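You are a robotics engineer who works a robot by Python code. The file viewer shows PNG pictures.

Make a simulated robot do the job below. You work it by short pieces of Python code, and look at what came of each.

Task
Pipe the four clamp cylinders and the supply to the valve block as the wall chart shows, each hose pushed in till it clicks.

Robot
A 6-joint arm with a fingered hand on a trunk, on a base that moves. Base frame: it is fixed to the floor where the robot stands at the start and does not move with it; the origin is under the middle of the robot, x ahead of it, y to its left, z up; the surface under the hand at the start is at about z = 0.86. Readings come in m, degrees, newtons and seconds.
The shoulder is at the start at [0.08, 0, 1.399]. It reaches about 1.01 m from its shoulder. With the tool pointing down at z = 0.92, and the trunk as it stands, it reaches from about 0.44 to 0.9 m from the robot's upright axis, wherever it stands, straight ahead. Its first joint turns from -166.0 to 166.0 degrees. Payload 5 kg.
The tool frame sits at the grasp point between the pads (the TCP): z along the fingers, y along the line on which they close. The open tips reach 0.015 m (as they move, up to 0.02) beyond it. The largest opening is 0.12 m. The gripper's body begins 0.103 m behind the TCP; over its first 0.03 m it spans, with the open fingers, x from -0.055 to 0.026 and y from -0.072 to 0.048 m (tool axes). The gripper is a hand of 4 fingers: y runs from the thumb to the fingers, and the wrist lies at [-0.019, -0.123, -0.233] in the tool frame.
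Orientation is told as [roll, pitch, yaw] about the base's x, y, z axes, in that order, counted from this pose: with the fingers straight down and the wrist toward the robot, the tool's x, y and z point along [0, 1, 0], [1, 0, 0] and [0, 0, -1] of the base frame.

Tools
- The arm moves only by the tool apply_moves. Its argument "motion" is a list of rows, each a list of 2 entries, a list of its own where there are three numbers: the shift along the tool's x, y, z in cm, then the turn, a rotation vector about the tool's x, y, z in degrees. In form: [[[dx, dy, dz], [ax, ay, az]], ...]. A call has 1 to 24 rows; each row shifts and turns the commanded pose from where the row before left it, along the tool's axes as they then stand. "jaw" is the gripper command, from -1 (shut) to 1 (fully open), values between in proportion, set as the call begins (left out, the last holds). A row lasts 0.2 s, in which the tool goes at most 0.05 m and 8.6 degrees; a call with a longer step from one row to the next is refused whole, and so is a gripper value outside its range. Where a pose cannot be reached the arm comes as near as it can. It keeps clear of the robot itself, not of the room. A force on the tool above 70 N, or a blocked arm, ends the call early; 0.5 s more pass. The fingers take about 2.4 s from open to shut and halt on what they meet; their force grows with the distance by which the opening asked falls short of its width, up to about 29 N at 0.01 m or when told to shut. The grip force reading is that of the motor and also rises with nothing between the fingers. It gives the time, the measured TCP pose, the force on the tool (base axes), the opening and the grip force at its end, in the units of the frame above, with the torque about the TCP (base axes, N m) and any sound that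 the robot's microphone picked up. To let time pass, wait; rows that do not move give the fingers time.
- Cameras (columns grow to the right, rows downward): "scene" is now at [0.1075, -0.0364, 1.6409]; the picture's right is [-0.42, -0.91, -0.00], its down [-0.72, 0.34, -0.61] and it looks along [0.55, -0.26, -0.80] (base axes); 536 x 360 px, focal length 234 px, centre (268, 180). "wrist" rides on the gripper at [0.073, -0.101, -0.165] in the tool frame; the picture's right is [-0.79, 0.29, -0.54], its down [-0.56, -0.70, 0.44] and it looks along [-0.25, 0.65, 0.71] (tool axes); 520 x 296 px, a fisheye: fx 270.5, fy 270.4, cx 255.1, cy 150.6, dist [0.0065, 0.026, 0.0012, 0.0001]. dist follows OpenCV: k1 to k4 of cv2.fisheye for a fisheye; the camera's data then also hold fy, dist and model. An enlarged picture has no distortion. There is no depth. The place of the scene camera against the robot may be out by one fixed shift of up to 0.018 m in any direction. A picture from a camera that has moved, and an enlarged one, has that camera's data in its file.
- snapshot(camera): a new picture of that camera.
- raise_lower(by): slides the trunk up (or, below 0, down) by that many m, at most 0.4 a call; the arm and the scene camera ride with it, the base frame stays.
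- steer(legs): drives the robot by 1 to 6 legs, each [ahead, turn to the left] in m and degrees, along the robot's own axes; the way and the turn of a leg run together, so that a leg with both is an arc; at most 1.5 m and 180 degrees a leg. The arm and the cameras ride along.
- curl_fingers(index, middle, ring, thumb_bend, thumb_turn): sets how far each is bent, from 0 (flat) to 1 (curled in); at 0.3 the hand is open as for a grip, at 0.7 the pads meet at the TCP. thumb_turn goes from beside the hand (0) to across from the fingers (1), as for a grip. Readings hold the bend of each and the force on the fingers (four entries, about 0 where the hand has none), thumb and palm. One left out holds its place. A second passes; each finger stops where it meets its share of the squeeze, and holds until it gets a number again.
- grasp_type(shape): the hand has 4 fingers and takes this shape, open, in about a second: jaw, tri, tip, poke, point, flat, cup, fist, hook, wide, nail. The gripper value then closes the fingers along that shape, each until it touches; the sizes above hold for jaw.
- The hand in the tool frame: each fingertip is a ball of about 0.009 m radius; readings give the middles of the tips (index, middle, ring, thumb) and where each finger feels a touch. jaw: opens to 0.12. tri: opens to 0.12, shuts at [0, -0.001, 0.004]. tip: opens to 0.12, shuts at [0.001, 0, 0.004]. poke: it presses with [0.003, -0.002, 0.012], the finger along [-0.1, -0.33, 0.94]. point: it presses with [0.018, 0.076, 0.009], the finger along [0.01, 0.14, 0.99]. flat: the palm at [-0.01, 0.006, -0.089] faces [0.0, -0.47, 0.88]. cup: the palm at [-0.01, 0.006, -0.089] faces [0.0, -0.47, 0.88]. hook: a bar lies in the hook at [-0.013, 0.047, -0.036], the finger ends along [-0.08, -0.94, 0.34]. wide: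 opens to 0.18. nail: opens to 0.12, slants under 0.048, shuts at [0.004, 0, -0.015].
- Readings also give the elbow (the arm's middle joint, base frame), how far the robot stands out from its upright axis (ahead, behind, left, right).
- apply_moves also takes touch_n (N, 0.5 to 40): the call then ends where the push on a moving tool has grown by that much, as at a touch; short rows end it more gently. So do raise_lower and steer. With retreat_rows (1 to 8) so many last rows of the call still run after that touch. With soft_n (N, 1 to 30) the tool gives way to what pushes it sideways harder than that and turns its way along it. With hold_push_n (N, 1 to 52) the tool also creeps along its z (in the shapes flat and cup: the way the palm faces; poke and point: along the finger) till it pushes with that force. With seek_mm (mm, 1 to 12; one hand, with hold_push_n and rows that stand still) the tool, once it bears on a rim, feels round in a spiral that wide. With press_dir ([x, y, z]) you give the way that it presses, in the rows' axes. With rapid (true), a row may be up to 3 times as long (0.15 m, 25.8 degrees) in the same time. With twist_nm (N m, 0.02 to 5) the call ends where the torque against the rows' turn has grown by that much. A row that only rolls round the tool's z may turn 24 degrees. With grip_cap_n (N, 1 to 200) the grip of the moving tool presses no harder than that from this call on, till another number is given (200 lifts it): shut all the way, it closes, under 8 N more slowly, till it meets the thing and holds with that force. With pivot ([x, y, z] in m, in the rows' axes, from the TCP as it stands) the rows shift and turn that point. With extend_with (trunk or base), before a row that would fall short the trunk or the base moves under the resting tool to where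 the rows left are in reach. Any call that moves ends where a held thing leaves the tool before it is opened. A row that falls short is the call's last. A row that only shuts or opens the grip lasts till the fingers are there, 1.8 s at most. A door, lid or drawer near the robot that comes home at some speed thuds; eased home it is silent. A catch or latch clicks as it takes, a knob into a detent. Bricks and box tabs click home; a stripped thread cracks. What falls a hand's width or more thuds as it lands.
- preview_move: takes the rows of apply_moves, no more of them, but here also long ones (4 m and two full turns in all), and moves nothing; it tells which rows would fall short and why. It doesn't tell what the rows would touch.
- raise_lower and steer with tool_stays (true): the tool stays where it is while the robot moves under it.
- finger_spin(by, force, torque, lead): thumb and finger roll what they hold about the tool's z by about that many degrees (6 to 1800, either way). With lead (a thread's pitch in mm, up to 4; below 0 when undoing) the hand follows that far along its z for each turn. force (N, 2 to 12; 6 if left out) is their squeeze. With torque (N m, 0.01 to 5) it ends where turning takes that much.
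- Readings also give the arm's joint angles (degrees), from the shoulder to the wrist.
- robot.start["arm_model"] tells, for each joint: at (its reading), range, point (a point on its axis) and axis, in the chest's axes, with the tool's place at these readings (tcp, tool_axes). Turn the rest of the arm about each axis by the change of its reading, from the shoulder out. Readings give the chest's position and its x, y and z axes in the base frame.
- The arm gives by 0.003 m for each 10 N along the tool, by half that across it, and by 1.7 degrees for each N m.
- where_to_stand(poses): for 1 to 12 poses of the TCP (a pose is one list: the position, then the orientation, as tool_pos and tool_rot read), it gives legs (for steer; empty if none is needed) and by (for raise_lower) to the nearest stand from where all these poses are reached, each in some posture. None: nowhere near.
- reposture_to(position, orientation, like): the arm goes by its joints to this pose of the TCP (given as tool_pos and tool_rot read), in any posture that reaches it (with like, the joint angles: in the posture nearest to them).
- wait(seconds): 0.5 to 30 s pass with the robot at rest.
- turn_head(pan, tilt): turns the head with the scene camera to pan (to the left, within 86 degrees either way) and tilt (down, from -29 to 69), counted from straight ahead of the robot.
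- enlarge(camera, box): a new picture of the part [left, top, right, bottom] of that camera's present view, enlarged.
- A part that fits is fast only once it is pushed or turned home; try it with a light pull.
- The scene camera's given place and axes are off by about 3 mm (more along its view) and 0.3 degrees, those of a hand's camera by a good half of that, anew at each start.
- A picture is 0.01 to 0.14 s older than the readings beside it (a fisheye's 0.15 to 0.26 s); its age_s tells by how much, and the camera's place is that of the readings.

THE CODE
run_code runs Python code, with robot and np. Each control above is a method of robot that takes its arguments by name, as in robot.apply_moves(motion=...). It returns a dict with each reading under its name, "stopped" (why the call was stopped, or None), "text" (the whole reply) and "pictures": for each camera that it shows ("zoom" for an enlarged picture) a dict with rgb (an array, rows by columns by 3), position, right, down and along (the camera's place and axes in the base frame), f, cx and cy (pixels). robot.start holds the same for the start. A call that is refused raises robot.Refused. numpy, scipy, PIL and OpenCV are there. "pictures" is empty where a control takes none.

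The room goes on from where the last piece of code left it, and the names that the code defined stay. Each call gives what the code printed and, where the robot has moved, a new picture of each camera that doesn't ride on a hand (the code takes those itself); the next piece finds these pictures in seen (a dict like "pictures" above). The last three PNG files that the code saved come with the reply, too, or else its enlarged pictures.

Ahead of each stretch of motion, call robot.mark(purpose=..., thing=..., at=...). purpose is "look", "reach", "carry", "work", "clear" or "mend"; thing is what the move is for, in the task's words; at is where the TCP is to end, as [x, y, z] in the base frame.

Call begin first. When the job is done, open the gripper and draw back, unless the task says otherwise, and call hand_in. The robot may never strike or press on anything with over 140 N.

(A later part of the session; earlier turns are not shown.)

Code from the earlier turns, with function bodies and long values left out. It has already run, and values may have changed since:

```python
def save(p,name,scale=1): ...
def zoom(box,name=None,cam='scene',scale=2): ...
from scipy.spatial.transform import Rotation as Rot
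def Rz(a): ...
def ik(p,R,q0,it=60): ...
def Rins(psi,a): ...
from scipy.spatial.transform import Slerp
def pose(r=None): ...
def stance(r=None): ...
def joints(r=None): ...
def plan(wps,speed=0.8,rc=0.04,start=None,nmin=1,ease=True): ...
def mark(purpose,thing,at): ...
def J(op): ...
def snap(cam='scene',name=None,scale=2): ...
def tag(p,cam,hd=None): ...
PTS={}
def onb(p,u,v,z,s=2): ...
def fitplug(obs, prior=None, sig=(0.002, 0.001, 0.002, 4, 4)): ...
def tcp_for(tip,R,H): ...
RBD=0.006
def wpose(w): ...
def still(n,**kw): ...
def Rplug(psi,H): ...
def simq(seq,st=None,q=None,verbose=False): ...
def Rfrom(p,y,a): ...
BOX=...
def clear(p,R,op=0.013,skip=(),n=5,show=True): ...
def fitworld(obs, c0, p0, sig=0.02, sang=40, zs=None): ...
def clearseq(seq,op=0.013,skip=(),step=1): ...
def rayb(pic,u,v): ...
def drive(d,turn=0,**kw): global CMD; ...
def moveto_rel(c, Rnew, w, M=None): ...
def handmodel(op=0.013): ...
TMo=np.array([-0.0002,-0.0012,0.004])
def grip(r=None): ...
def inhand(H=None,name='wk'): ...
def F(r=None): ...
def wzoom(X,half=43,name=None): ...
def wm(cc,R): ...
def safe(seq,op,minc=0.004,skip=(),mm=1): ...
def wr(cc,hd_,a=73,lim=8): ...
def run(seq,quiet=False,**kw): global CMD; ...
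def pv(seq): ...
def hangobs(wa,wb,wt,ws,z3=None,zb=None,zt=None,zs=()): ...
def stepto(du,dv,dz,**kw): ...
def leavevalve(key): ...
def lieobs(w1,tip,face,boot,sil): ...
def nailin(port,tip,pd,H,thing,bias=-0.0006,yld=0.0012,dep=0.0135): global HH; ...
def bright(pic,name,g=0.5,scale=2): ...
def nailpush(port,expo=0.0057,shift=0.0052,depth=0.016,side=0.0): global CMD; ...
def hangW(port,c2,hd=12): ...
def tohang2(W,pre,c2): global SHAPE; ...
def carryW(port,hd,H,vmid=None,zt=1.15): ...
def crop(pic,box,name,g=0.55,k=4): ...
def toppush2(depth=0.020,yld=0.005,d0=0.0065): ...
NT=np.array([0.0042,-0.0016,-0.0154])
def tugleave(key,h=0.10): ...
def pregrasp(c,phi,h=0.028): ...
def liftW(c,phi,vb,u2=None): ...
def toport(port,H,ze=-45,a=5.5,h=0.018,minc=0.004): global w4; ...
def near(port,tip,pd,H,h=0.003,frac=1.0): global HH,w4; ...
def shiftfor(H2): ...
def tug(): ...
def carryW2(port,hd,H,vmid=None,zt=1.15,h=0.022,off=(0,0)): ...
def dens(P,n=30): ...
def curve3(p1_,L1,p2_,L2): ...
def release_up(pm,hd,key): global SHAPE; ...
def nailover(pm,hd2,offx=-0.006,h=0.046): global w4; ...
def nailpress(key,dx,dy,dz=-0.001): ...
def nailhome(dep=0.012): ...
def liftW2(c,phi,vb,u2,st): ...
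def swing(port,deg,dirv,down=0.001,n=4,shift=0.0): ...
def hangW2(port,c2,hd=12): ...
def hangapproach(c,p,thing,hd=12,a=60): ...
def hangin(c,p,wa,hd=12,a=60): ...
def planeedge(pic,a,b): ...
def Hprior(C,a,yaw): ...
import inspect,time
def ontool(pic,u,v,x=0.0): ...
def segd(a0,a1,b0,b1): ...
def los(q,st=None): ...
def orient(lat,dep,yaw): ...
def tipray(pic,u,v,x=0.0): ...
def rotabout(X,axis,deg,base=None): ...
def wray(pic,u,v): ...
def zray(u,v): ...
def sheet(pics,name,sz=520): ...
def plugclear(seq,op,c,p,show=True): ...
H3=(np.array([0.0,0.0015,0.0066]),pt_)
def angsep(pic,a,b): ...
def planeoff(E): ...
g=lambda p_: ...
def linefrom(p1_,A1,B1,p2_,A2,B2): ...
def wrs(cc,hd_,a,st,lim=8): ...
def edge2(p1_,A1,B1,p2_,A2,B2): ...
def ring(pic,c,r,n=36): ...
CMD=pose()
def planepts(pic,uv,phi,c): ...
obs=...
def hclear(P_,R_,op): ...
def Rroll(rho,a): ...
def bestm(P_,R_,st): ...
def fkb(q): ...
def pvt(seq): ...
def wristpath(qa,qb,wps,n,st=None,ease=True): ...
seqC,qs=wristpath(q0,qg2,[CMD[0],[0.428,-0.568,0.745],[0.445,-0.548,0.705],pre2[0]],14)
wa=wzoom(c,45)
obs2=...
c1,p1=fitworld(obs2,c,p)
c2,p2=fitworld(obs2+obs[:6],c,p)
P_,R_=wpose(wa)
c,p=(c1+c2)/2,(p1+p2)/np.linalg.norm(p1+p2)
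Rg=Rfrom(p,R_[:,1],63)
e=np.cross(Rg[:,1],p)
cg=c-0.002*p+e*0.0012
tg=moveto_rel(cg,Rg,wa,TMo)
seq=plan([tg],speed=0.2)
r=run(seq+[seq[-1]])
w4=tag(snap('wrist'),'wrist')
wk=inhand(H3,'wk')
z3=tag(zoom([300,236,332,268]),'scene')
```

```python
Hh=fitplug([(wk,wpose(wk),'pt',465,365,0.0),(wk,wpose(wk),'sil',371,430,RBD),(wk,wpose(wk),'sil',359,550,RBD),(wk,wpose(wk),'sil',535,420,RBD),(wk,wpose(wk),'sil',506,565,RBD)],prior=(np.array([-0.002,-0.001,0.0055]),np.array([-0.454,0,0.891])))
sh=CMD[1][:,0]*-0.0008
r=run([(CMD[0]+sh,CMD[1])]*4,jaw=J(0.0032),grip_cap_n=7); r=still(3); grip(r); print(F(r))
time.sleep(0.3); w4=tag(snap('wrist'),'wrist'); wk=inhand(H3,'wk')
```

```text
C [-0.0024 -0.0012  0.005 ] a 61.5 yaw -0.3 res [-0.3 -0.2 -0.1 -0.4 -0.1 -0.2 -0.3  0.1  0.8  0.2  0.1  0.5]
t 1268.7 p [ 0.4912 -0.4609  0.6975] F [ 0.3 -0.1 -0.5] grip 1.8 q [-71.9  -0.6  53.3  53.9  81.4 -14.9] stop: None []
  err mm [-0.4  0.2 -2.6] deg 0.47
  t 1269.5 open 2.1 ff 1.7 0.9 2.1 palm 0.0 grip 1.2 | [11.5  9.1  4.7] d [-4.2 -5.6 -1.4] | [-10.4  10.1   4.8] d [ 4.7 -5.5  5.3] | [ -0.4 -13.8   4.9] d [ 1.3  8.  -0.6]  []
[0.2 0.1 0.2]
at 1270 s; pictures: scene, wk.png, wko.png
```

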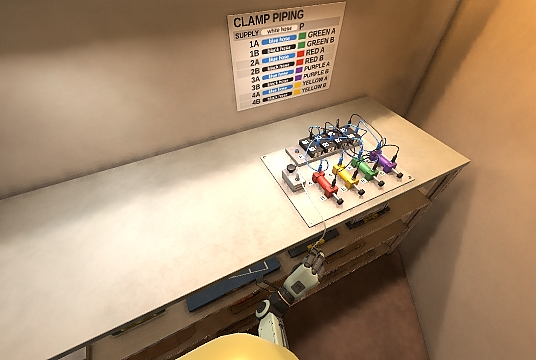

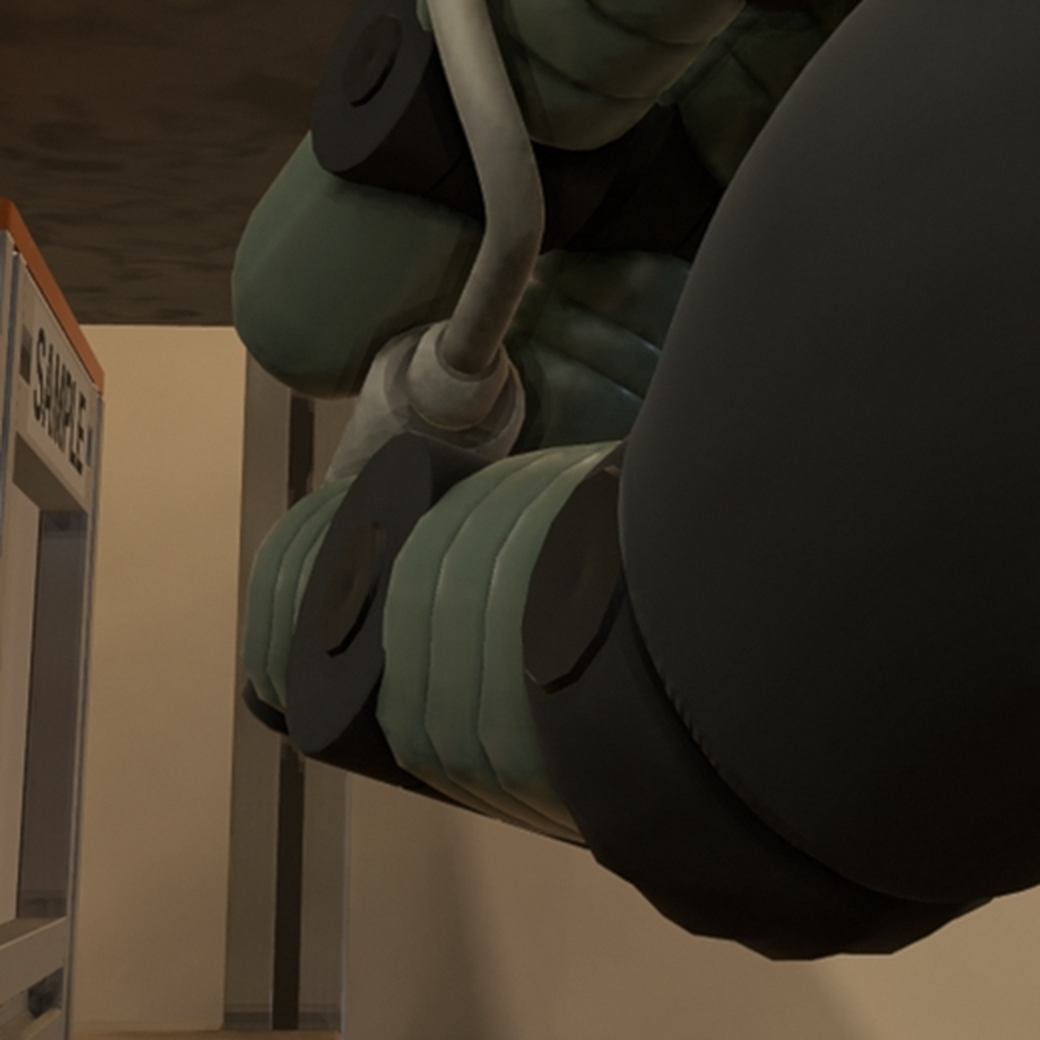

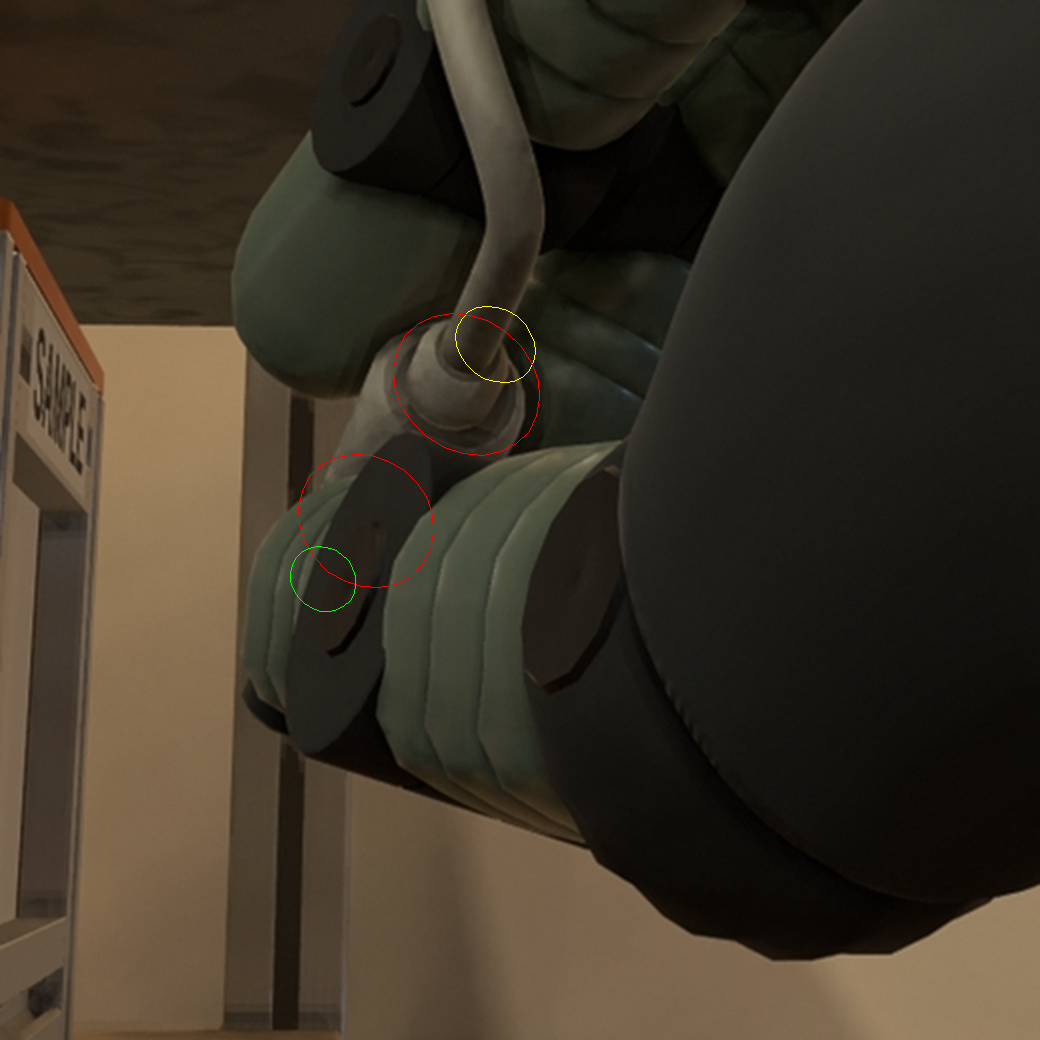

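```python
key='P'; port=PTS['P']; st=stance()
Hh=fitplug([(wk,wpose(wk),'pt',470,352,0.0),(wk,wpose(wk),'pt',453,398,0.0068),(wk,wpose(wk),'sil',372,368,RBD),(wk,wpose(wk),'sil',328,473,RBD)],prior=(np.array([0,-0.001,0.006]),H3[1]))
print({k:PTS[k] for k in ('P','1A','1B','2A')},BOX['valves'],BOX['manifold'])
for dv in (0,-0.1,-0.2):
  s2=(st[0],st[1]+dv,st[2],st[3])
  for hd in (70,80,90,100,110,120):
    Rq=Rplug(hd,H3); P_=tcp_for(port+[0,0,-0.010],Rq,H3); d,n1,n2=clear(P_,Rq,0.026,skip=(('*','Pfit'),),show=False)
    Rn_=Rins(hd,88); Pn=port+[0,0,0.03]-Rn_@NT
    print(dv,hd,'%.0f %s-%s'%(d*1000,n1,n2),bestm(P_,Rq,s2),bestm(Pn,Rn_,s2)[0],bestm(Pn+[0,0,0.06],Rn_,s2)[0])
```

```text
C [ 0.0004 -0.0008  0.0054] a 71.0 yaw -1.8 res [ 0.1  0.1 -0.3 -1.3 -0.1  0.1  0.4 -0.2 -0.3 -0.9  0.5  0.8 -0.2]
{'P': array([ 0.8309, -0.5682,  0.9009]), '1A': array([ 0.7952, -0.6405,  0.926 ]), '1B': array([ 0.8457, -0.6407,  0.926 ]), '2A': array([ 0.7952, -0.7072,  0.926 ])} (0.769, 0.871, -0.855, -0.6, 0.83, 0.914) (0.765, 0.875, -0.868, -0.538, 0.83, 0.889)
0 70 1 curled-1Bplug (39.9, array([-50.,  61.,  42.,  25., -70., -17.])) 43.1 38.5
0 80 2 curled-1Bplug (21.6, array([-49.,  70.,  24.,  32., -67., -32.])) 35.4 39.2
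0 90 6 curled-1Bplug (-99, None) 19.2 28.6
0 100 7 curled-1Bplug (-99, None) -99 -99
0 110 6 curled-1Bplug (-99, None) -99 -99
0 120 7 curled-1Bplug (-99, None) -99 -99
-0.1 70 1 curled-1Bplug (35.2, array([-57.,  49.,  67.,  20., -80.,  -6.])) 35.2 28.6
-0.1 80 2 curled-1Bplug (34.4, array([-56.,  52.,  60.,  26., -81., -17.])) 35.1 28.7
-0.1 90 6 curled-1Bplug (33.6, array([-54.,  57.,  51.,  32., -81., -29.])) 34.5 28.3
-0.1 100 7 curled-1Bplug (33.8, array([-54.,  63.,  37.,  36., -81., -42.])) 33.8 27.7
-0.1 110 6 curled-1Bplug (-99, None) 33.5 27.4
-0.1 120 7 curled-1Bplug (-99, None) 20.1 28.4
-0.2 70 1 curled-1Bplug (30.4, array([-65.,  42.,  81.,  15., -85.,   3.])) 29.5 22.7
-0.2 80 2 curled-1Bplug (29.5, array([-63.,  44.,  76.,  22., -85.,  -7.])) 29.6 22.9
-0.2 90 6 curled-1Bplug (28.2, array([-62.,  47.,  70.,  28., -87., -18.])) 29.0 22.6
-0.2 100 7 curled-1Bplug (26.6, array([-61.,  51.,  62.,  33., -88., -28.])) 28.0 21.8
-0.2 110 6 curled-1Bplug (25.1, array([-60.,  56.,  52.,  37., -90., -40.])) 26.6 20.7
-0.2 120 7 curled-1Bplug (24.6, array([-60.,  63.,  38.,  40., -90., -52.])) 25.0 19.3
at 1270 s; pictures: none, as the robot has not moved
```

```python
zP=tag(zoom([288,118,338,168],'zP.png'),'scene')
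S_,N_=handmodel(0.012); print(np.round(S_[N_=='curled']*1000))
for hd in range(0,181,15):
    Rq=Rplug(hd,H3); P_=tcp_for(port+[0,0,-0.010],Rq,H3); X=S_[:,:3]@Rq.T+P_
    out=[]
    for k in ('1A','1B'):
        d=np.hypot(np.maximum(0,np.hypot(X[:,0]-PTS[k][0],X[:,1]-PTS[k][1])-0.003),np.maximum(0,X[:,2]-0.985))-S_[:,3]; out.append('%s %.0f %s'%(k,d.min()*1000,N_[d.argmin()]))
    d,n1,n2=clear(P_,Rq,0.026,skip=(('*','Pfit'),),show=False)
    print(hd,out,'%.0f %s-%s'%(d*1000,n1,n2),[bestm(P_,Rq,(st[0],st[1]+dv,st[2],st[3]))[0] for dv in (0,-0.1,-0.2,-0.3,-0.4)])
```

```text
[[-36.  30. -92.  13.]
 [-36.  29. -76.  13.]
 [-36.  28. -60.  13.]
 [-36.  27. -45.  13.]
 [-36.  27. -45.  13.]
 [-36.  10. -48.  13.]
 [-36.  -6. -51.  13.]
 [-36.  -8. -66.  10.]]
0 ['1A 33 curled', '1B 37 index'] 5 mtip-valves [34.8, 25.1, 17.8, 12.0, 7.7]
15 ['1A 20 curled', '1B 35 index'] 3 mtip-valves [38.7, 29.6, 22.8, 17.5, 13.3]
30 ['1A 8 curled', '1B 31 middle'] 2 mtip-valves [41.7, 33.2, 26.9, 22.2, 18.5]
45 ['1A 7 curled', '1B 22 curled'] 2 mtip-valves [43.5, 35.2, 29.6, 25.6, 22.7]
60 ['1A 16 palm', '1B 9 curled'] 4 mtip-valves [44.2, 35.7, 30.6, 27.4, 25.4]
75 ['1A 14 curled', '1B -0 curled'] 1 curled-1Bplug [33.0, 34.9, 30.0, 27.5, 26.3]
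90 ['1A 19 curled', '1B 6 curled'] 6 curled-1Bplug [-99, 33.6, 28.2, 26.0, 25.6]
105 ['1A 28 thumb', '1B 10 curled'] 7 curled-1Bplug [-99, 22.4, 25.8, 23.4, 23.5]
120 ['1A 21 thumb', '1B 9 curled'] 7 curled-1Bplug [-99, -99, 24.6, 20.4, 20.4]
135 ['1A 19 thumb', '1B 18 curled'] 8 ttip-valves [-99, -99, -99, 18.5, 17.2]
150 ['1A 23 thumb', '1B 18 thumb'] 5 ttip-valves [-99, -99, -99, -99, 15.7]
165 ['1A 32 thumb', '1B 12 thumb'] 2 ttip-valves [-99, -99, -99, -99, -99]
180 ['1A 42 thumb', '1B 13 thumb'] 1 ttip-valves [-99, -99, -99, -99, -99]
at 1270 s; pictures: zP.png
```

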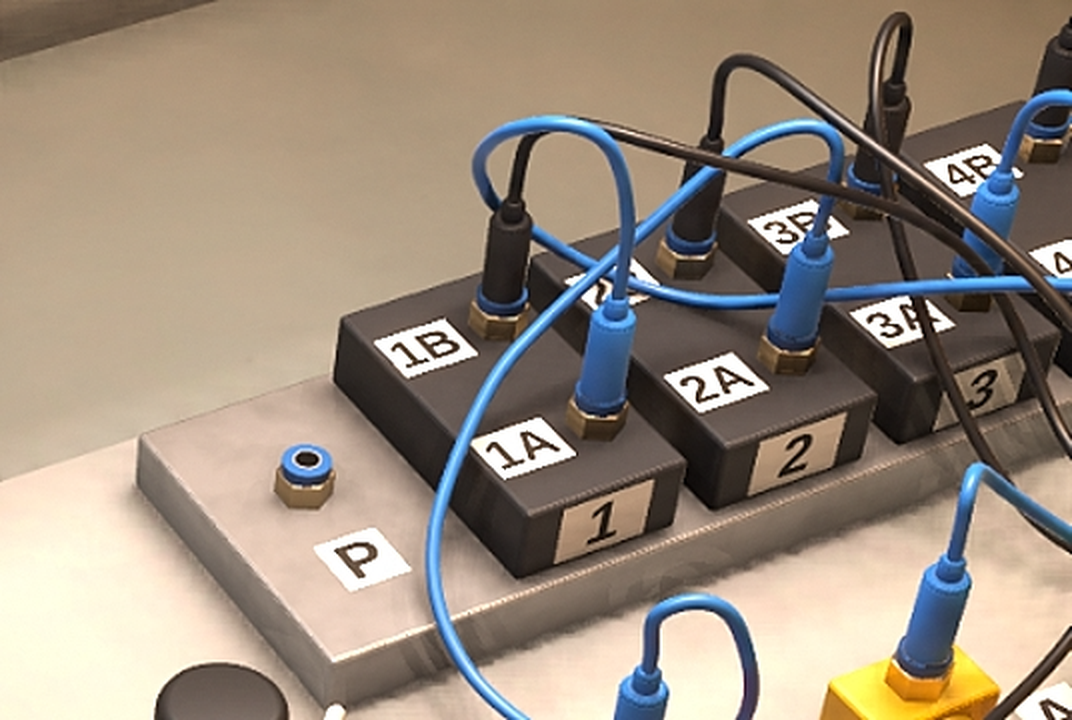

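```python
mark('carry','white hose end to port P',port+[0,0,0.03])
st=stance(); Rc=Rz(st[2]); cc_=np.array([st[0],st[1],st[3]])
q0=ik(Rc.T@(CMD[0]-cc_),Rc.T@CMD[1],joints())[0]
end=wr([0.415,-0.555,0.82],14,62); m_,_q=bestm(*end,st); qe=ik(Rc.T@(end[0]-cc_),Rc.T@end[1],np.array([-19,-5,122,20,-76,16.]))[0]; print(qe)
seqD,qs=wristpath(q0,qe,[CMD[0],[0.455,-0.505,0.715],[0.438,-0.56,0.76],end[0]],18)
prev=CMD; edge_=np.array([0.487,-0.485,0.863])
for (P_,R_),q in zip(seqD,qs):
    d,n1,n2=clear(P_,R_,0.008,show=False); kink=P_+R_@np.array([0.012,0,-0.028])
    print(np.round(P_,3),np.round(q),'%.1f deg'%np.degrees(Rot.from_matrix(prev[1].T@R_).magnitude()),'%.0f %s-%s'%(d*1000,n1,n2),'to edge %.3f'%np.linalg.norm(kink-edge_)); prev=(P_,R_)
pvt(seqD)
```

```text
[-21.1391   1.7024 121.9609  17.6604 -81.7123  20.6278]
[ 0.487 -0.465  0.701] [-70.  -4.  59.  53.  76. -15.] 3.3 deg 55 cam-rack to edge 0.158
[ 0.482 -0.469  0.702] [-68.  -7.  65.  52.  70. -13.] 3.8 deg 68 cam-rack to edge 0.155
[ 0.477 -0.475  0.703] [-64. -10.  70.  50.  62. -12.] 4.2 deg 78 thumb-rack to edge 0.151
[ 0.47  -0.481  0.705] [-60. -13.  76.  48.  53. -10.] 4.4 deg 81 index-table to edge 0.147
[ 0.464 -0.489  0.708] [-55. -15.  81.  46.  43.  -7.] 4.5 deg 81 index-table to edge 0.143
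[ 0.458 -0.499  0.712] [-49. -17.  86.  43.  33.  -5.] 4.6 deg 81 index-table to edge 0.138
[ 0.453 -0.51   0.718] [-44. -18.  91.  41.  22.  -3.] 4.6 deg 79 index-table to edge 0.133
[ 0.449 -0.523  0.725] [-38. -18.  96.  39.  11.  -0.] 4.6 deg 75 index-table to edge 0.128
[ 0.446 -0.536  0.734] [-33. -17. 100.  36.  -0.   2.] 4.7 deg 71 index-table to edge 0.123
[ 0.443 -0.548  0.744] [-29. -16. 104.  33. -11.   5.] 4.8 deg 65 index-table to edge 0.120
[ 0.439 -0.557  0.755] [-26. -14. 107.  31. -23.   7.] 4.9 deg 59 index-table to edge 0.117
[ 0.436 -0.563  0.767] [-24. -12. 111.  29. -33.  10.] 5.0 deg 55 index-table to edge 0.115
[ 0.432 -0.565  0.778] [-22. -10. 114.  26. -44.  12.] 4.9 deg 52 index-table to edge 0.112
[ 0.428 -0.565  0.789] [-21.  -7. 116.  24. -53.  14.] 4.8 deg 50 itip-table to edge 0.109
[ 0.423 -0.563  0.8  ] [-21.  -5. 119.  22. -62.  16.] 4.5 deg 49 itip-table to edge 0.107
[ 0.42  -0.561  0.809] [-21.  -2. 120.  20. -70.  18.] 4.1 deg 50 itip-table to edge 0.106
[ 0.416 -0.558  0.817] [-21.  -0. 121.  19. -76.  19.] 3.6 deg 52 itip-table to edge 0.105
[ 0.414 -0.557  0.824] [-21.   2. 122.  18. -82.  21.] 3.0 deg 54 itip-table to edge 0.105
would fall short: row 8, 9, 10, 11, 12, 13, 14, 15, 16, 17, 18 (row 8: the arm would meet the robot's body; short by 0.004 m and 1.0 degrees; another posture of the arm reaches the last pose; with extend_with the robot looks for a place from which the rows are in reach)
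fingertips at the last pose, as now bent (base frame): [[0.178, -0.685, 0.823], [0.157, -0.683, 0.812], [0.107, -0.657, 0.866], [0.17, -0.661, 0.818]]
at 1270 s; pictures: scene
```

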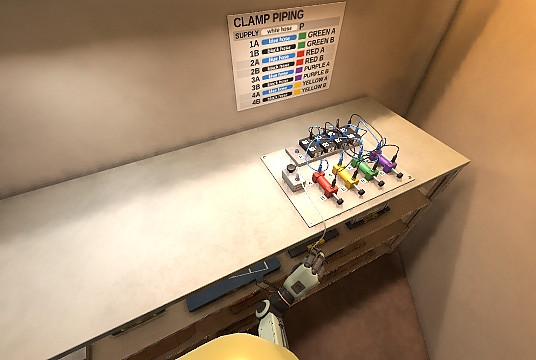

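```python
seqD,qs=wristpath(q0,qe,[CMD[0],[0.463,-0.532,0.717],[0.445,-0.575,0.76],end[0]],18,ease=False)
seqE=plan([wr([0.41,-0.55,0.93],22,66),wr([0.44,-0.52,1.06],38,70)],speed=0.55,start=seqD[-1],ease=False)
print(np.round(qs[:,:2].T)); print([round(np.linalg.norm(P_+R_@np.array([0.012,0,-0.028])-edge_),3) for P_,R_ in seqD])
seq=seqD+seqE; print(len(seq)); print(simq(seq)); clearseq(seq,0.008)
pvt(seqD); pv(seq)
r=run(seq+[seq[-1]]); grip(r); time.sleep(0.3)
w4=tag(snap('wrist'),'wrist'); wk=inhand(H3,'wk'); z=tag(zoom([260,120,410,270],'z.png'),'scene')
```

```text
[[-68. -64. -59. -54. -49. -45. -40. -36. -33. -30. -27. -25. -23. -22. -21. -21. -21. -21.]
 [ -5.  -8. -10. -12. -13. -14. -14. -14. -14. -13. -12. -11.  -9.  -8.  -6.  -4.  -1.   2.]]
[np.float64(0.154), np.float64(0.148), np.float64(0.143), np.float64(0.139), np.float64(0.136), np.float64(0.134), np.float64(0.132), np.float64(0.13), np.float64(0.128), np.float64(0.127), np.float64(0.125), np.float64(0.122), np.float64(0.119), np.float64(0.115), np.float64(0.112), np.float64(0.109), np.float64(0.106), np.float64(0.105)]
27
{'n': 27, 'margin': 5.7, 'err': 0.0, 'step': 9.1, 'elbowz': 9.0, 'wristz': 1.219, 'wall': 0.546, 'q': array([ -19.3,   21.5,  141.3,   34.6, -106.3,   17.2])}
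  min clearance 47 mm itip-table at row 14 of 27
every row is in reach
fingertips at the last pose, as now bent (base frame): [[0.178, -0.685, 0.823], [0.157, -0.683, 0.812], [0.107, -0.657, 0.866], [0.17, -0.661, 0.818]]
every row is in reach
t 1275.8 p [ 0.4383 -0.5203  1.0624] F [-1.1 -0.2  0.1] grip 0.8 q [ -19.4   21.2  141.3   34.3 -105.9   16.8] stop: None []
  err mm [-0.5  0.6 -1.5] deg 0.28
  t 1275.8 open 2.0 ff 1.3 0.7 1.6 palm 0.1 grip 0.8 | [12.9  8.1  5.2] d [-6.5 -4.1 -1.5] | [-10.4  10.1   4.8] d [ 5.1 -4.9  1.6] | [  0.1 -13.5   4.1] d [ 0.1  6.8 -0.3]  []
at 1276 s; pictures: scene, wk.png, wko.png, z.png
```

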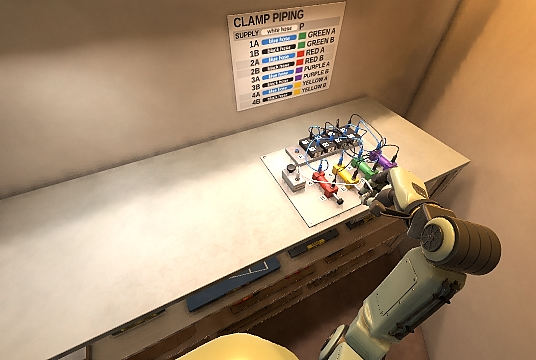

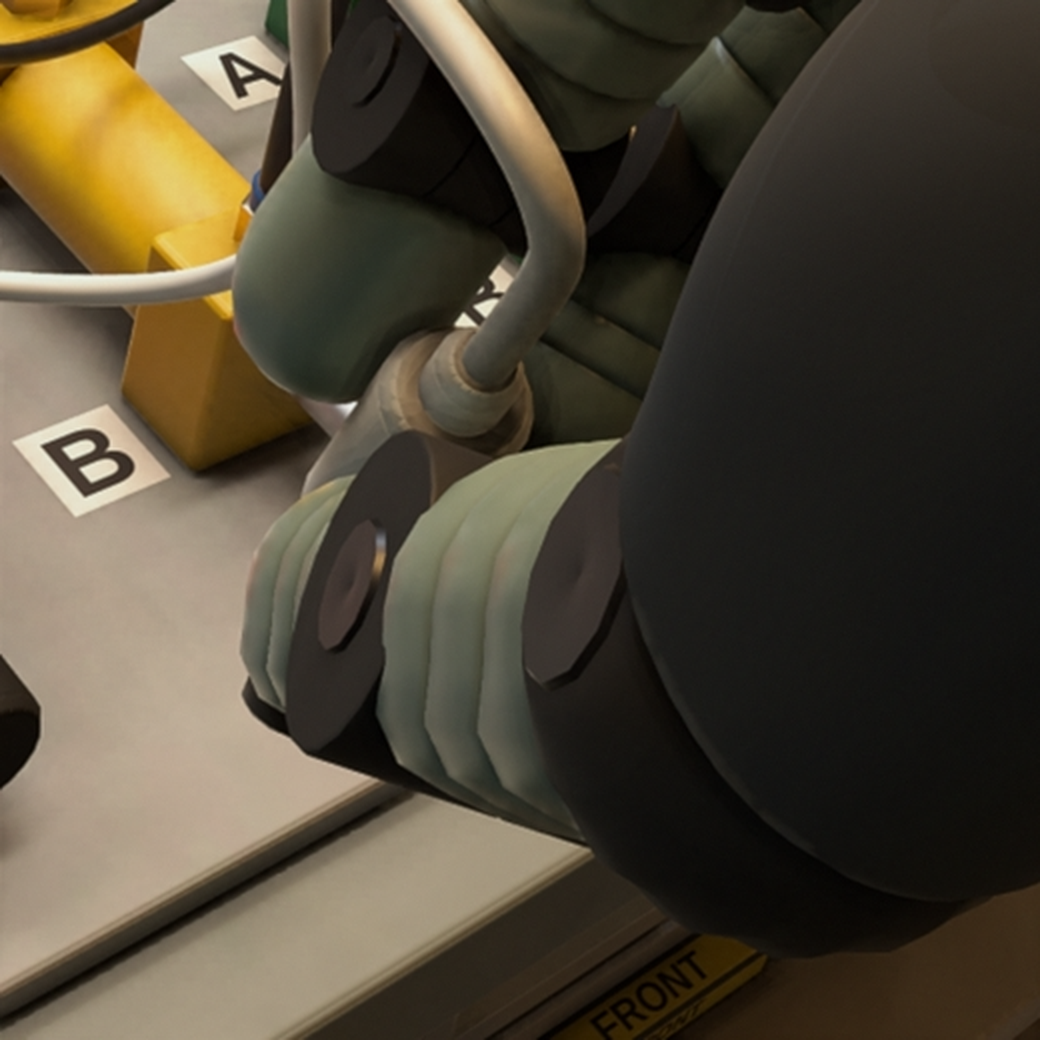

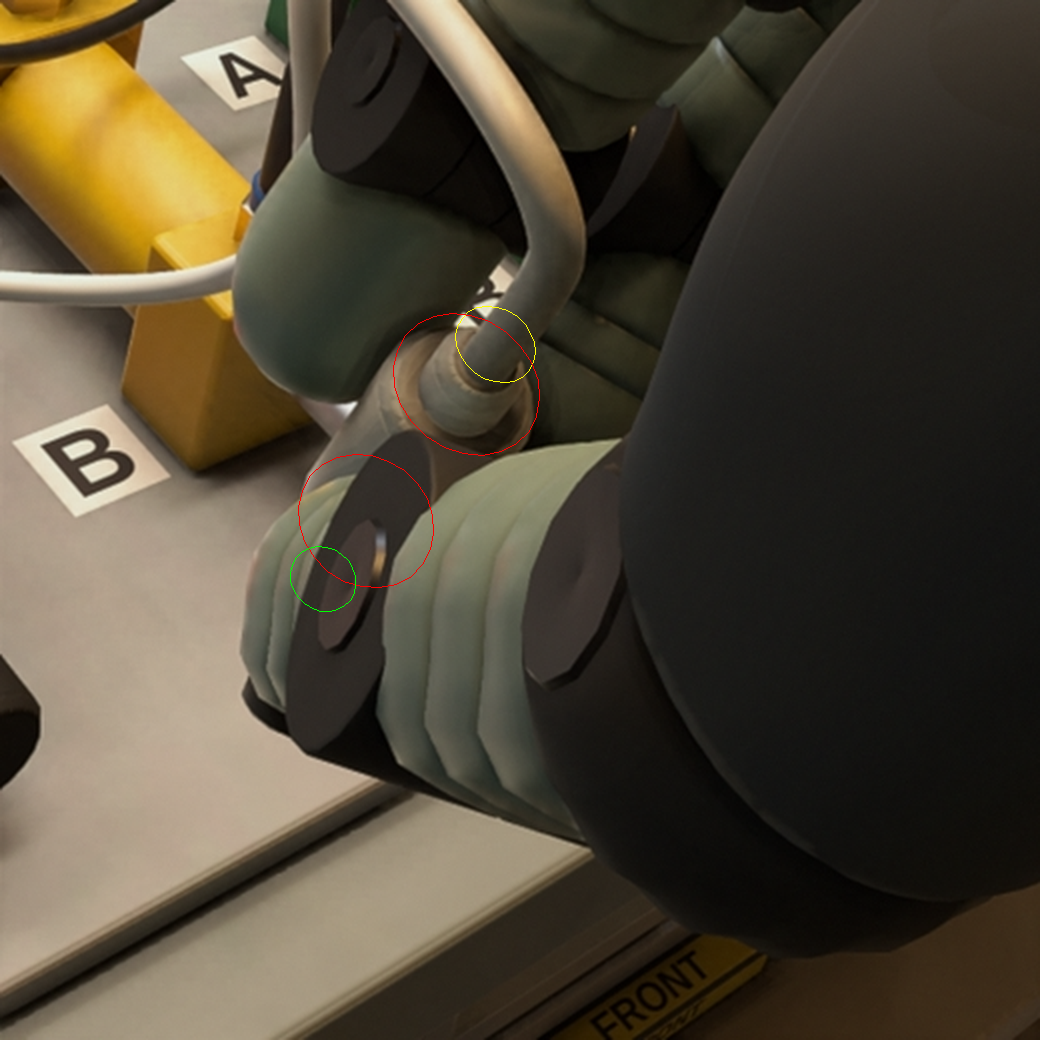

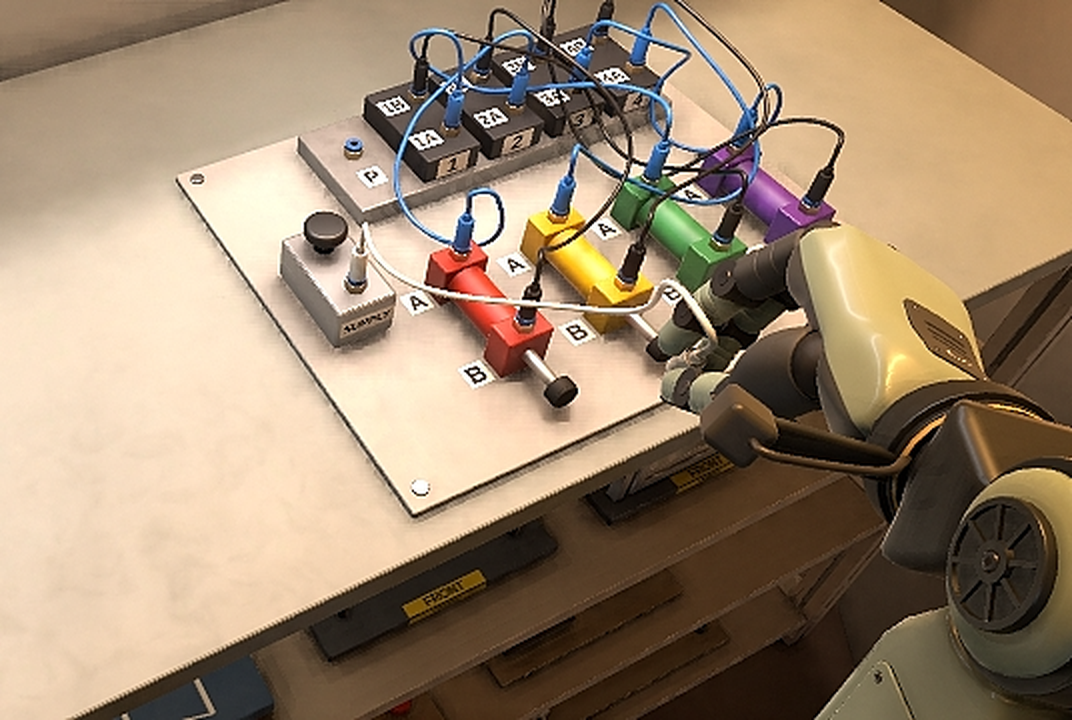

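```python
seq=plan([wr([0.55,-0.53,1.18],60,70),wr([0.70,-0.525,1.21],85,70)],speed=0.45,rc=0.06)
safe(seq,0.008,minc=0.02,mm=4); pv(seq)
s2=(st[0],st[1]-0.18,st[2],st[3]); print(bestm(*seq[-1],s2),bestm(*seq[-1],(st[0],st[1]-0.09,st[2],st[3])))
r=run(seq); grip(r); time.sleep(0.3)
w4=tag(snap('wrist'),'wrist'); wk=inhand(None,'wk'); z=tag(zoom([250,70,400,220],'z.png'),'scene')
```

```text
{'n': 16, 'margin': 6.1, 'err': 0.0, 'step': 6.3, 'elbowz': 1.23, 'wristz': 1.396, 'wall': 0.55, 'q': array([ -40.6,   64.2,   84.1,   45.3, -107.3,   -4.1])}
  min clearance 168 mm itip-rBplug at row 0 of 16
every row is in reach
(-2.6, array([ -55.,   56.,  111.,   39., -118.,   14.])) (2.3, array([ -47.,   59.,   99.,   43., -113.,    6.]))
t 1279.6 p [ 0.6999 -0.526   1.212 ] F [ 0.2 -0.   1.2] grip 0.5 q [ -40.6   64.    84.1   45.1 -107.3   -4.4] stop: None []
  err mm [-0.3  0.2 -2. ] deg 0.15
  t 1279.6 open 2.3 ff 1.3 0.8 1.5 palm 0.0 grip 0.5 | [12.9  8.1  5.2] d [-6.9 -4.1 -1.1] | [-10.4  10.1   4.8] d [ 4.5 -5.2  1.2] | [  0.1 -13.5   4.1] d [ 0.   7.8 -0.9]  []
at 1280 s; pictures: scene, wk.png, z.png
```

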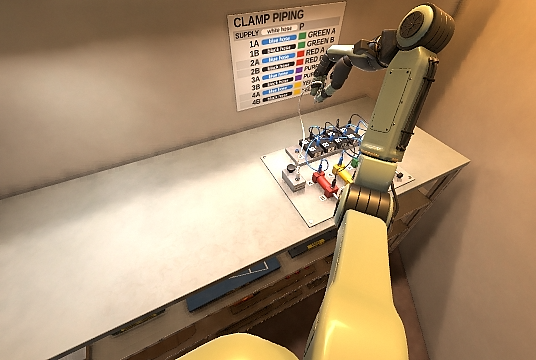

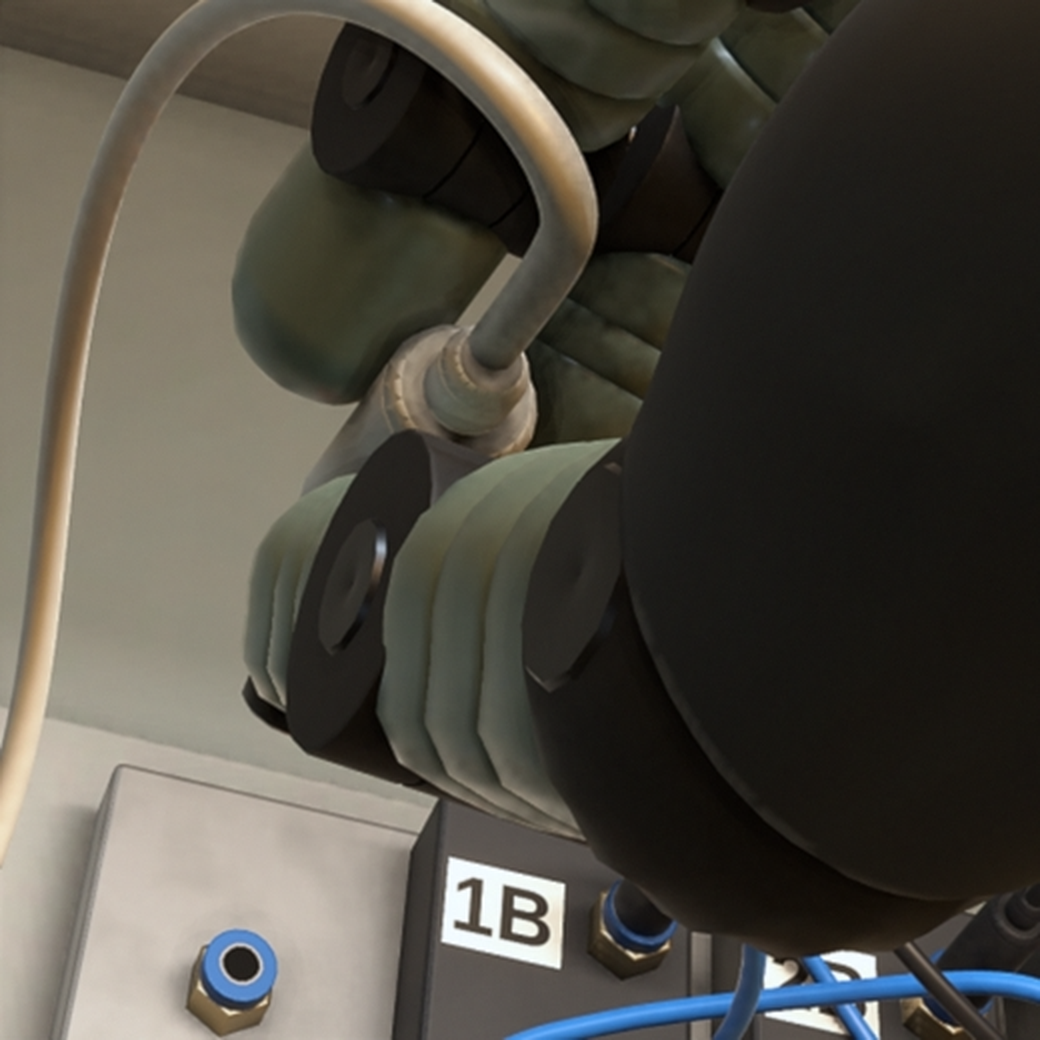

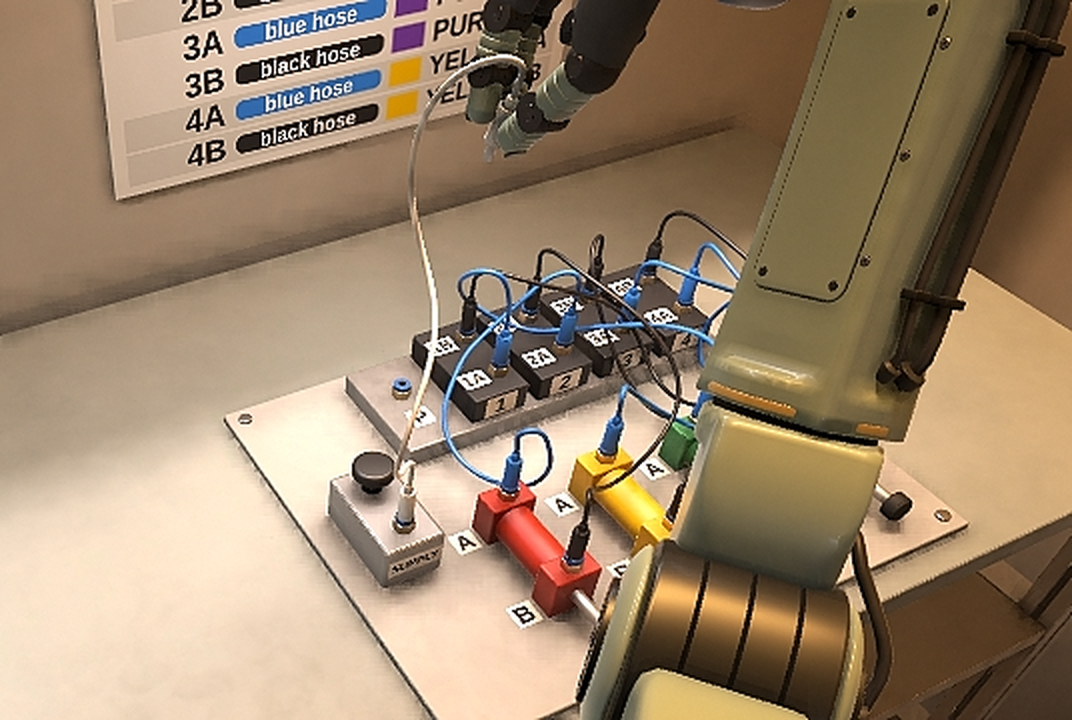

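```python
Hh=fitplug([(wk,wpose(wk),'pt',494,352,0.0),(wk,wpose(wk),'pt',461,393,0.0068),(wk,wpose(wk),'sil',380,376,RBD),(wk,wpose(wk),'sil',310,477,RBD)],prior=(np.array([0,-0.001,0.006]),H3[1]),sig=(0.001,0.001,0.003,6,6))
X=wm([0.805,-0.558,1.07],Rins(88,74))
for dv in (0,-0.06,-0.12,-0.18): print(dv,bestm(*X,(st[0],st[1]+dv,st[2],st[3])))
for hd in (95,105,115):
    Rq=Rplug(hd,Hh); P_=tcp_for(port+[0,0,-0.008],Rq,Hh); d,n1,n2=clear(P_,Rq,0.012,skip=(('*','Pfit'),),show=False)
    print(hd,'%.0f %s-%s'%(d*1000,n1,n2),[bestm(P_,Rq,(st[0],st[1]+dv,st[2],st[3]))[0] for dv in (-0.1,-0.15,-0.2,-0.25)],bestm(P_,Rq,(st[0],st[1]-0.2,st[2],st[3]))[1])
```

```text
C [ 0.0007 -0.0006  0.0051] a 76.4 yaw -3.0 res [ 0.5  0.3 -0.4  0.1 -0.2  0.  -0.1  0.1 -0.1  0.3 -0.2 -0.2  0.1]
0 (28.1, array([-48.,  78.,  30.,  34., -87., -31.]))
-0.06 (19.4, array([-51.,  68.,  53.,  33., -96., -21.]))
-0.12 (14.7, array([ -55.,   62.,   67.,   31., -100.,  -14.]))
-0.18 (11.5, array([ -60.,   57.,   77.,   30., -103.,   -8.]))
95 6 curled-1Bplug [34.1, 30.5, 28.4, 27.1] [-61.  48.  67.  31. -87. -24.]
105 7 curled-1Bplug [25.4, 29.3, 26.6, 25.2] [-60.  53.  59.  36. -88. -34.]
115 6 curled-1Bplug [-99, 27.8, 25.2, 23.2] [-60.  58.  47.  39. -90. -46.]
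at 1280 s; pictures: none, as the robot has not moved
```

```python
seq=plan([wr([0.775,-0.545,1.17],87,72),X],speed=0.4,rc=0.05)
safe(seq,0.008,minc=0.02,mm=4); pv(seq)
r=run(seq); grip(r)
r=drive(0.17,tool_stays=True); grip(r); print(pose()[0]); time.sleep(0.3)
w4=tag(snap('wrist'),'wrist'); wk=inhand(None,'wk'); z=tag(zoom([200,80,350,230],'z.png'),'scene')
```

```text
{'n': 12, 'margin': 7.7, 'err': 0.0, 'step': 8.4, 'elbowz': 1.195, 'wristz': 1.395, 'wall': 0.43, 'q': array([-47.7,  77.9,  30.4,  34. , -86.7, -30.5])}
  min clearance 117 mm mtip-1Aplug at row 11 of 12
every row is in reach
t 1282.4 p [ 0.8073 -0.5577  1.0737] F [ 0.7  0.8 -0.7] grip 0.8 q [-47.8  77.5  31.3  33.9 -86.8 -30.4] stop: None []
  err mm [ 1.1  1.3 -0.2] deg 0.36
  t 1282.4 open 2.3 ff 1.3 0.8 1.4 palm 0.0 grip 0.8 | [12.9  8.1  5.2] d [-7.  -4.2 -1.4] | [-10.4  10.1   4.8] d [ 5.4 -4.7  1.9] | [  0.1 -13.5   4.1] d [-1.   8.7 -1. ]  []
  stance [  0.134  -0.226 -90.049   1.27 ] None t 1286.6
  t 1286.6 open 2.3 ff 1.4 0.8 1.5 palm 0.0 grip 0.8 | [12.9  8.1  5.2] d [-7.2 -4.5 -2.2] | [-10.4  10.1   4.8] d [ 5.8 -4.7  1.4] | [  0.1 -13.5   4.1] d [-1.4  7.9 -0.6]  []
[ 0.8091 -0.5564  1.0739]
at 1287 s; pictures: scene, wk.png, z.png
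```

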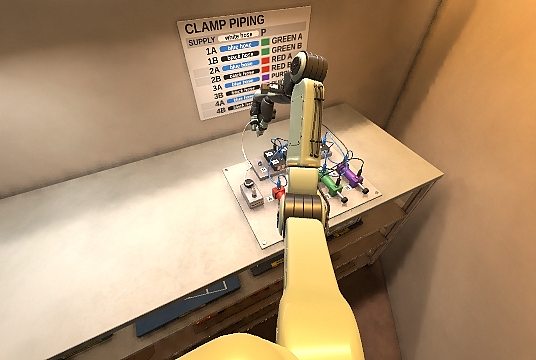

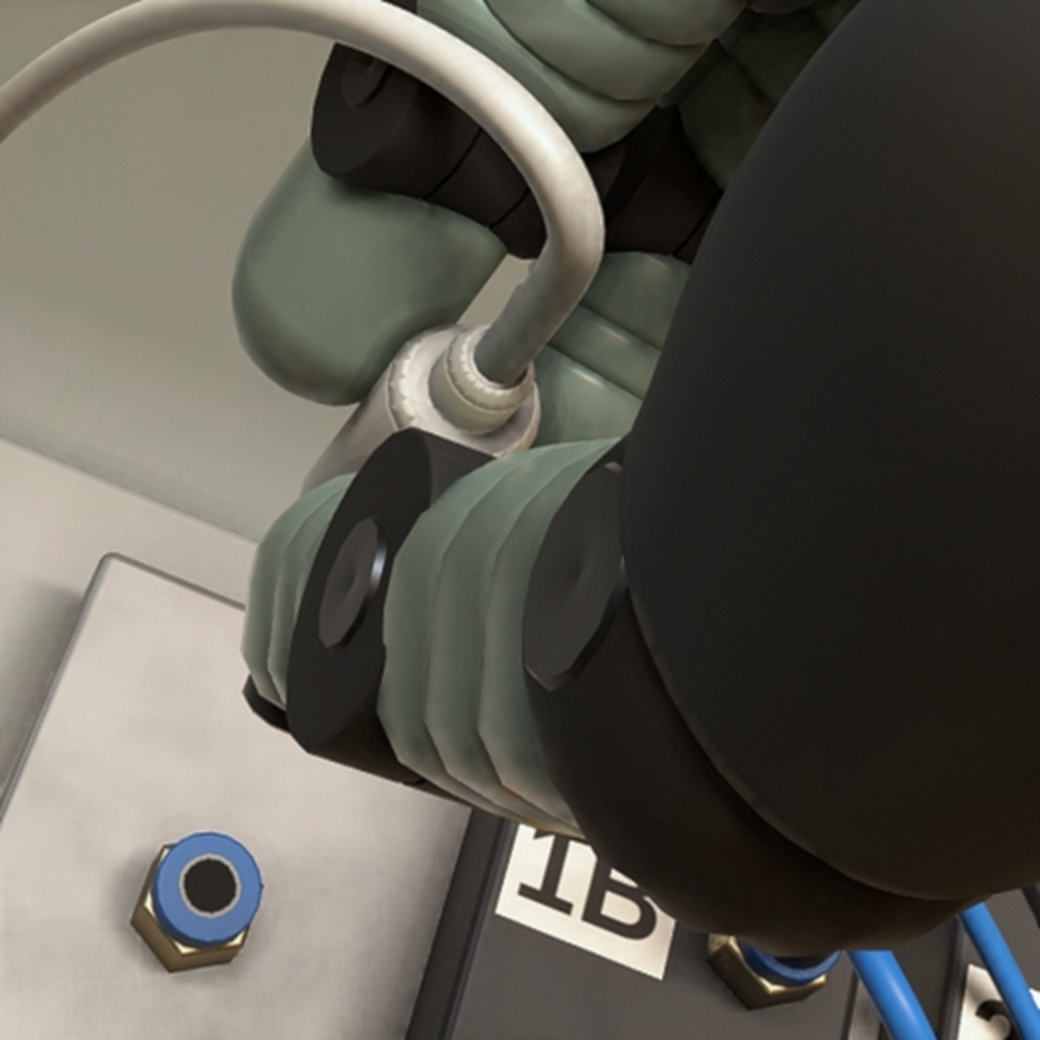

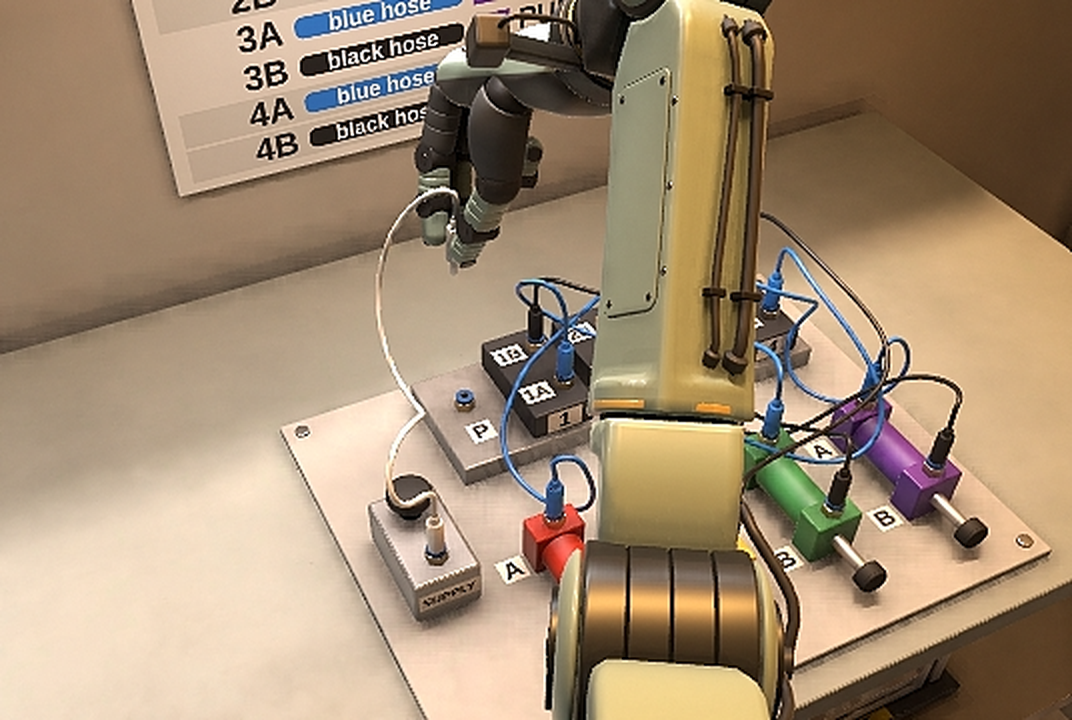

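```python
Hh=fitplug([(wk,wpose(wk),'pt',497,365,0.0),(wk,wpose(wk),'pt',463,398,0.0068),(wk,wpose(wk),'sil',383,378,RBD),(wk,wpose(wk),'sil',310,474,RBD)],prior=(np.array([0,-0.0006,0.0055]),H3[1]),sig=(0.001,0.001,0.003,6,6))
pw=onb(wk,210,886,port[2]-0.0025); print(pw-port)
Rq=Rplug(108,Hh); tg=(tcp_for(np.array([pw[0],pw[1],port[2]-0.002])+[0,0,0.014],Rq,Hh),Rq)
sl=Slerp([0,1],Rot.from_matrix([CMD[1],Rq]))
seq=plan([(tg[0]+[-0.004,0.006,0.06],sl(0.8).as_matrix()),(tg[0]+[0,0.001,0.02],Rq),tg],speed=0.35,rc=0.02)
safe(seq,0.008,minc=0.008,mm=4); pv(seq)
r=run(seq+[seq[-1]]); grip(r); time.sleep(0.35)
w4=tag(snap('wrist'),'wrist'); wk=inhand(None,'wk'); save(w4,'w.png',2); zk=tag(zoom([235,140,295,200],'zk.png'),'scene')
```

```text
C [ 0.0005 -0.0004  0.0051] a 77.3 yaw 0.4 res [ 0.4  0.2 -0.2  0.2  0.3  0.2 -0.4  0.3 -0.3  0.5 -0.5 -0.  -0. ]
[-0.0017 -0.0005 -0.0025]
{'n': 11, 'margin': 12.8, 'err': 0.0, 'step': 4.0, 'elbowz': 1.088, 'wristz': 1.288, 'wall': 0.374, 'q': array([-58.6,  59.9,  48.5,  34.6, -90.4, -39.3])}
  min clearance 20 mm curled-1Bplug at row 10 of 11
every row is in reach
t 1289.1 p [ 0.8281 -0.57    0.9461] F [-0.2  0.4  0.5] grip 0.4 q [-58.5  59.5  49.1  34.8 -90.5 -39.1] stop: None []
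  err mm [-2.   0.1 -0.2] deg 0.28
  t 1289.1 open 2.3 ff 1.1 0.9 1.3 palm 0.0 grip 0.4 | [12.9  8.1  5.2] d [-7.6 -4.1 -0.3] | [-10.4  10.1   4.8] d [ 5.8 -5.7  0.6] | [  0.1 -13.5   4.1] d [-0.1  9.   0. ]  []
at 1289 s; pictures: scene, wk.png, w.png, zk.png
```

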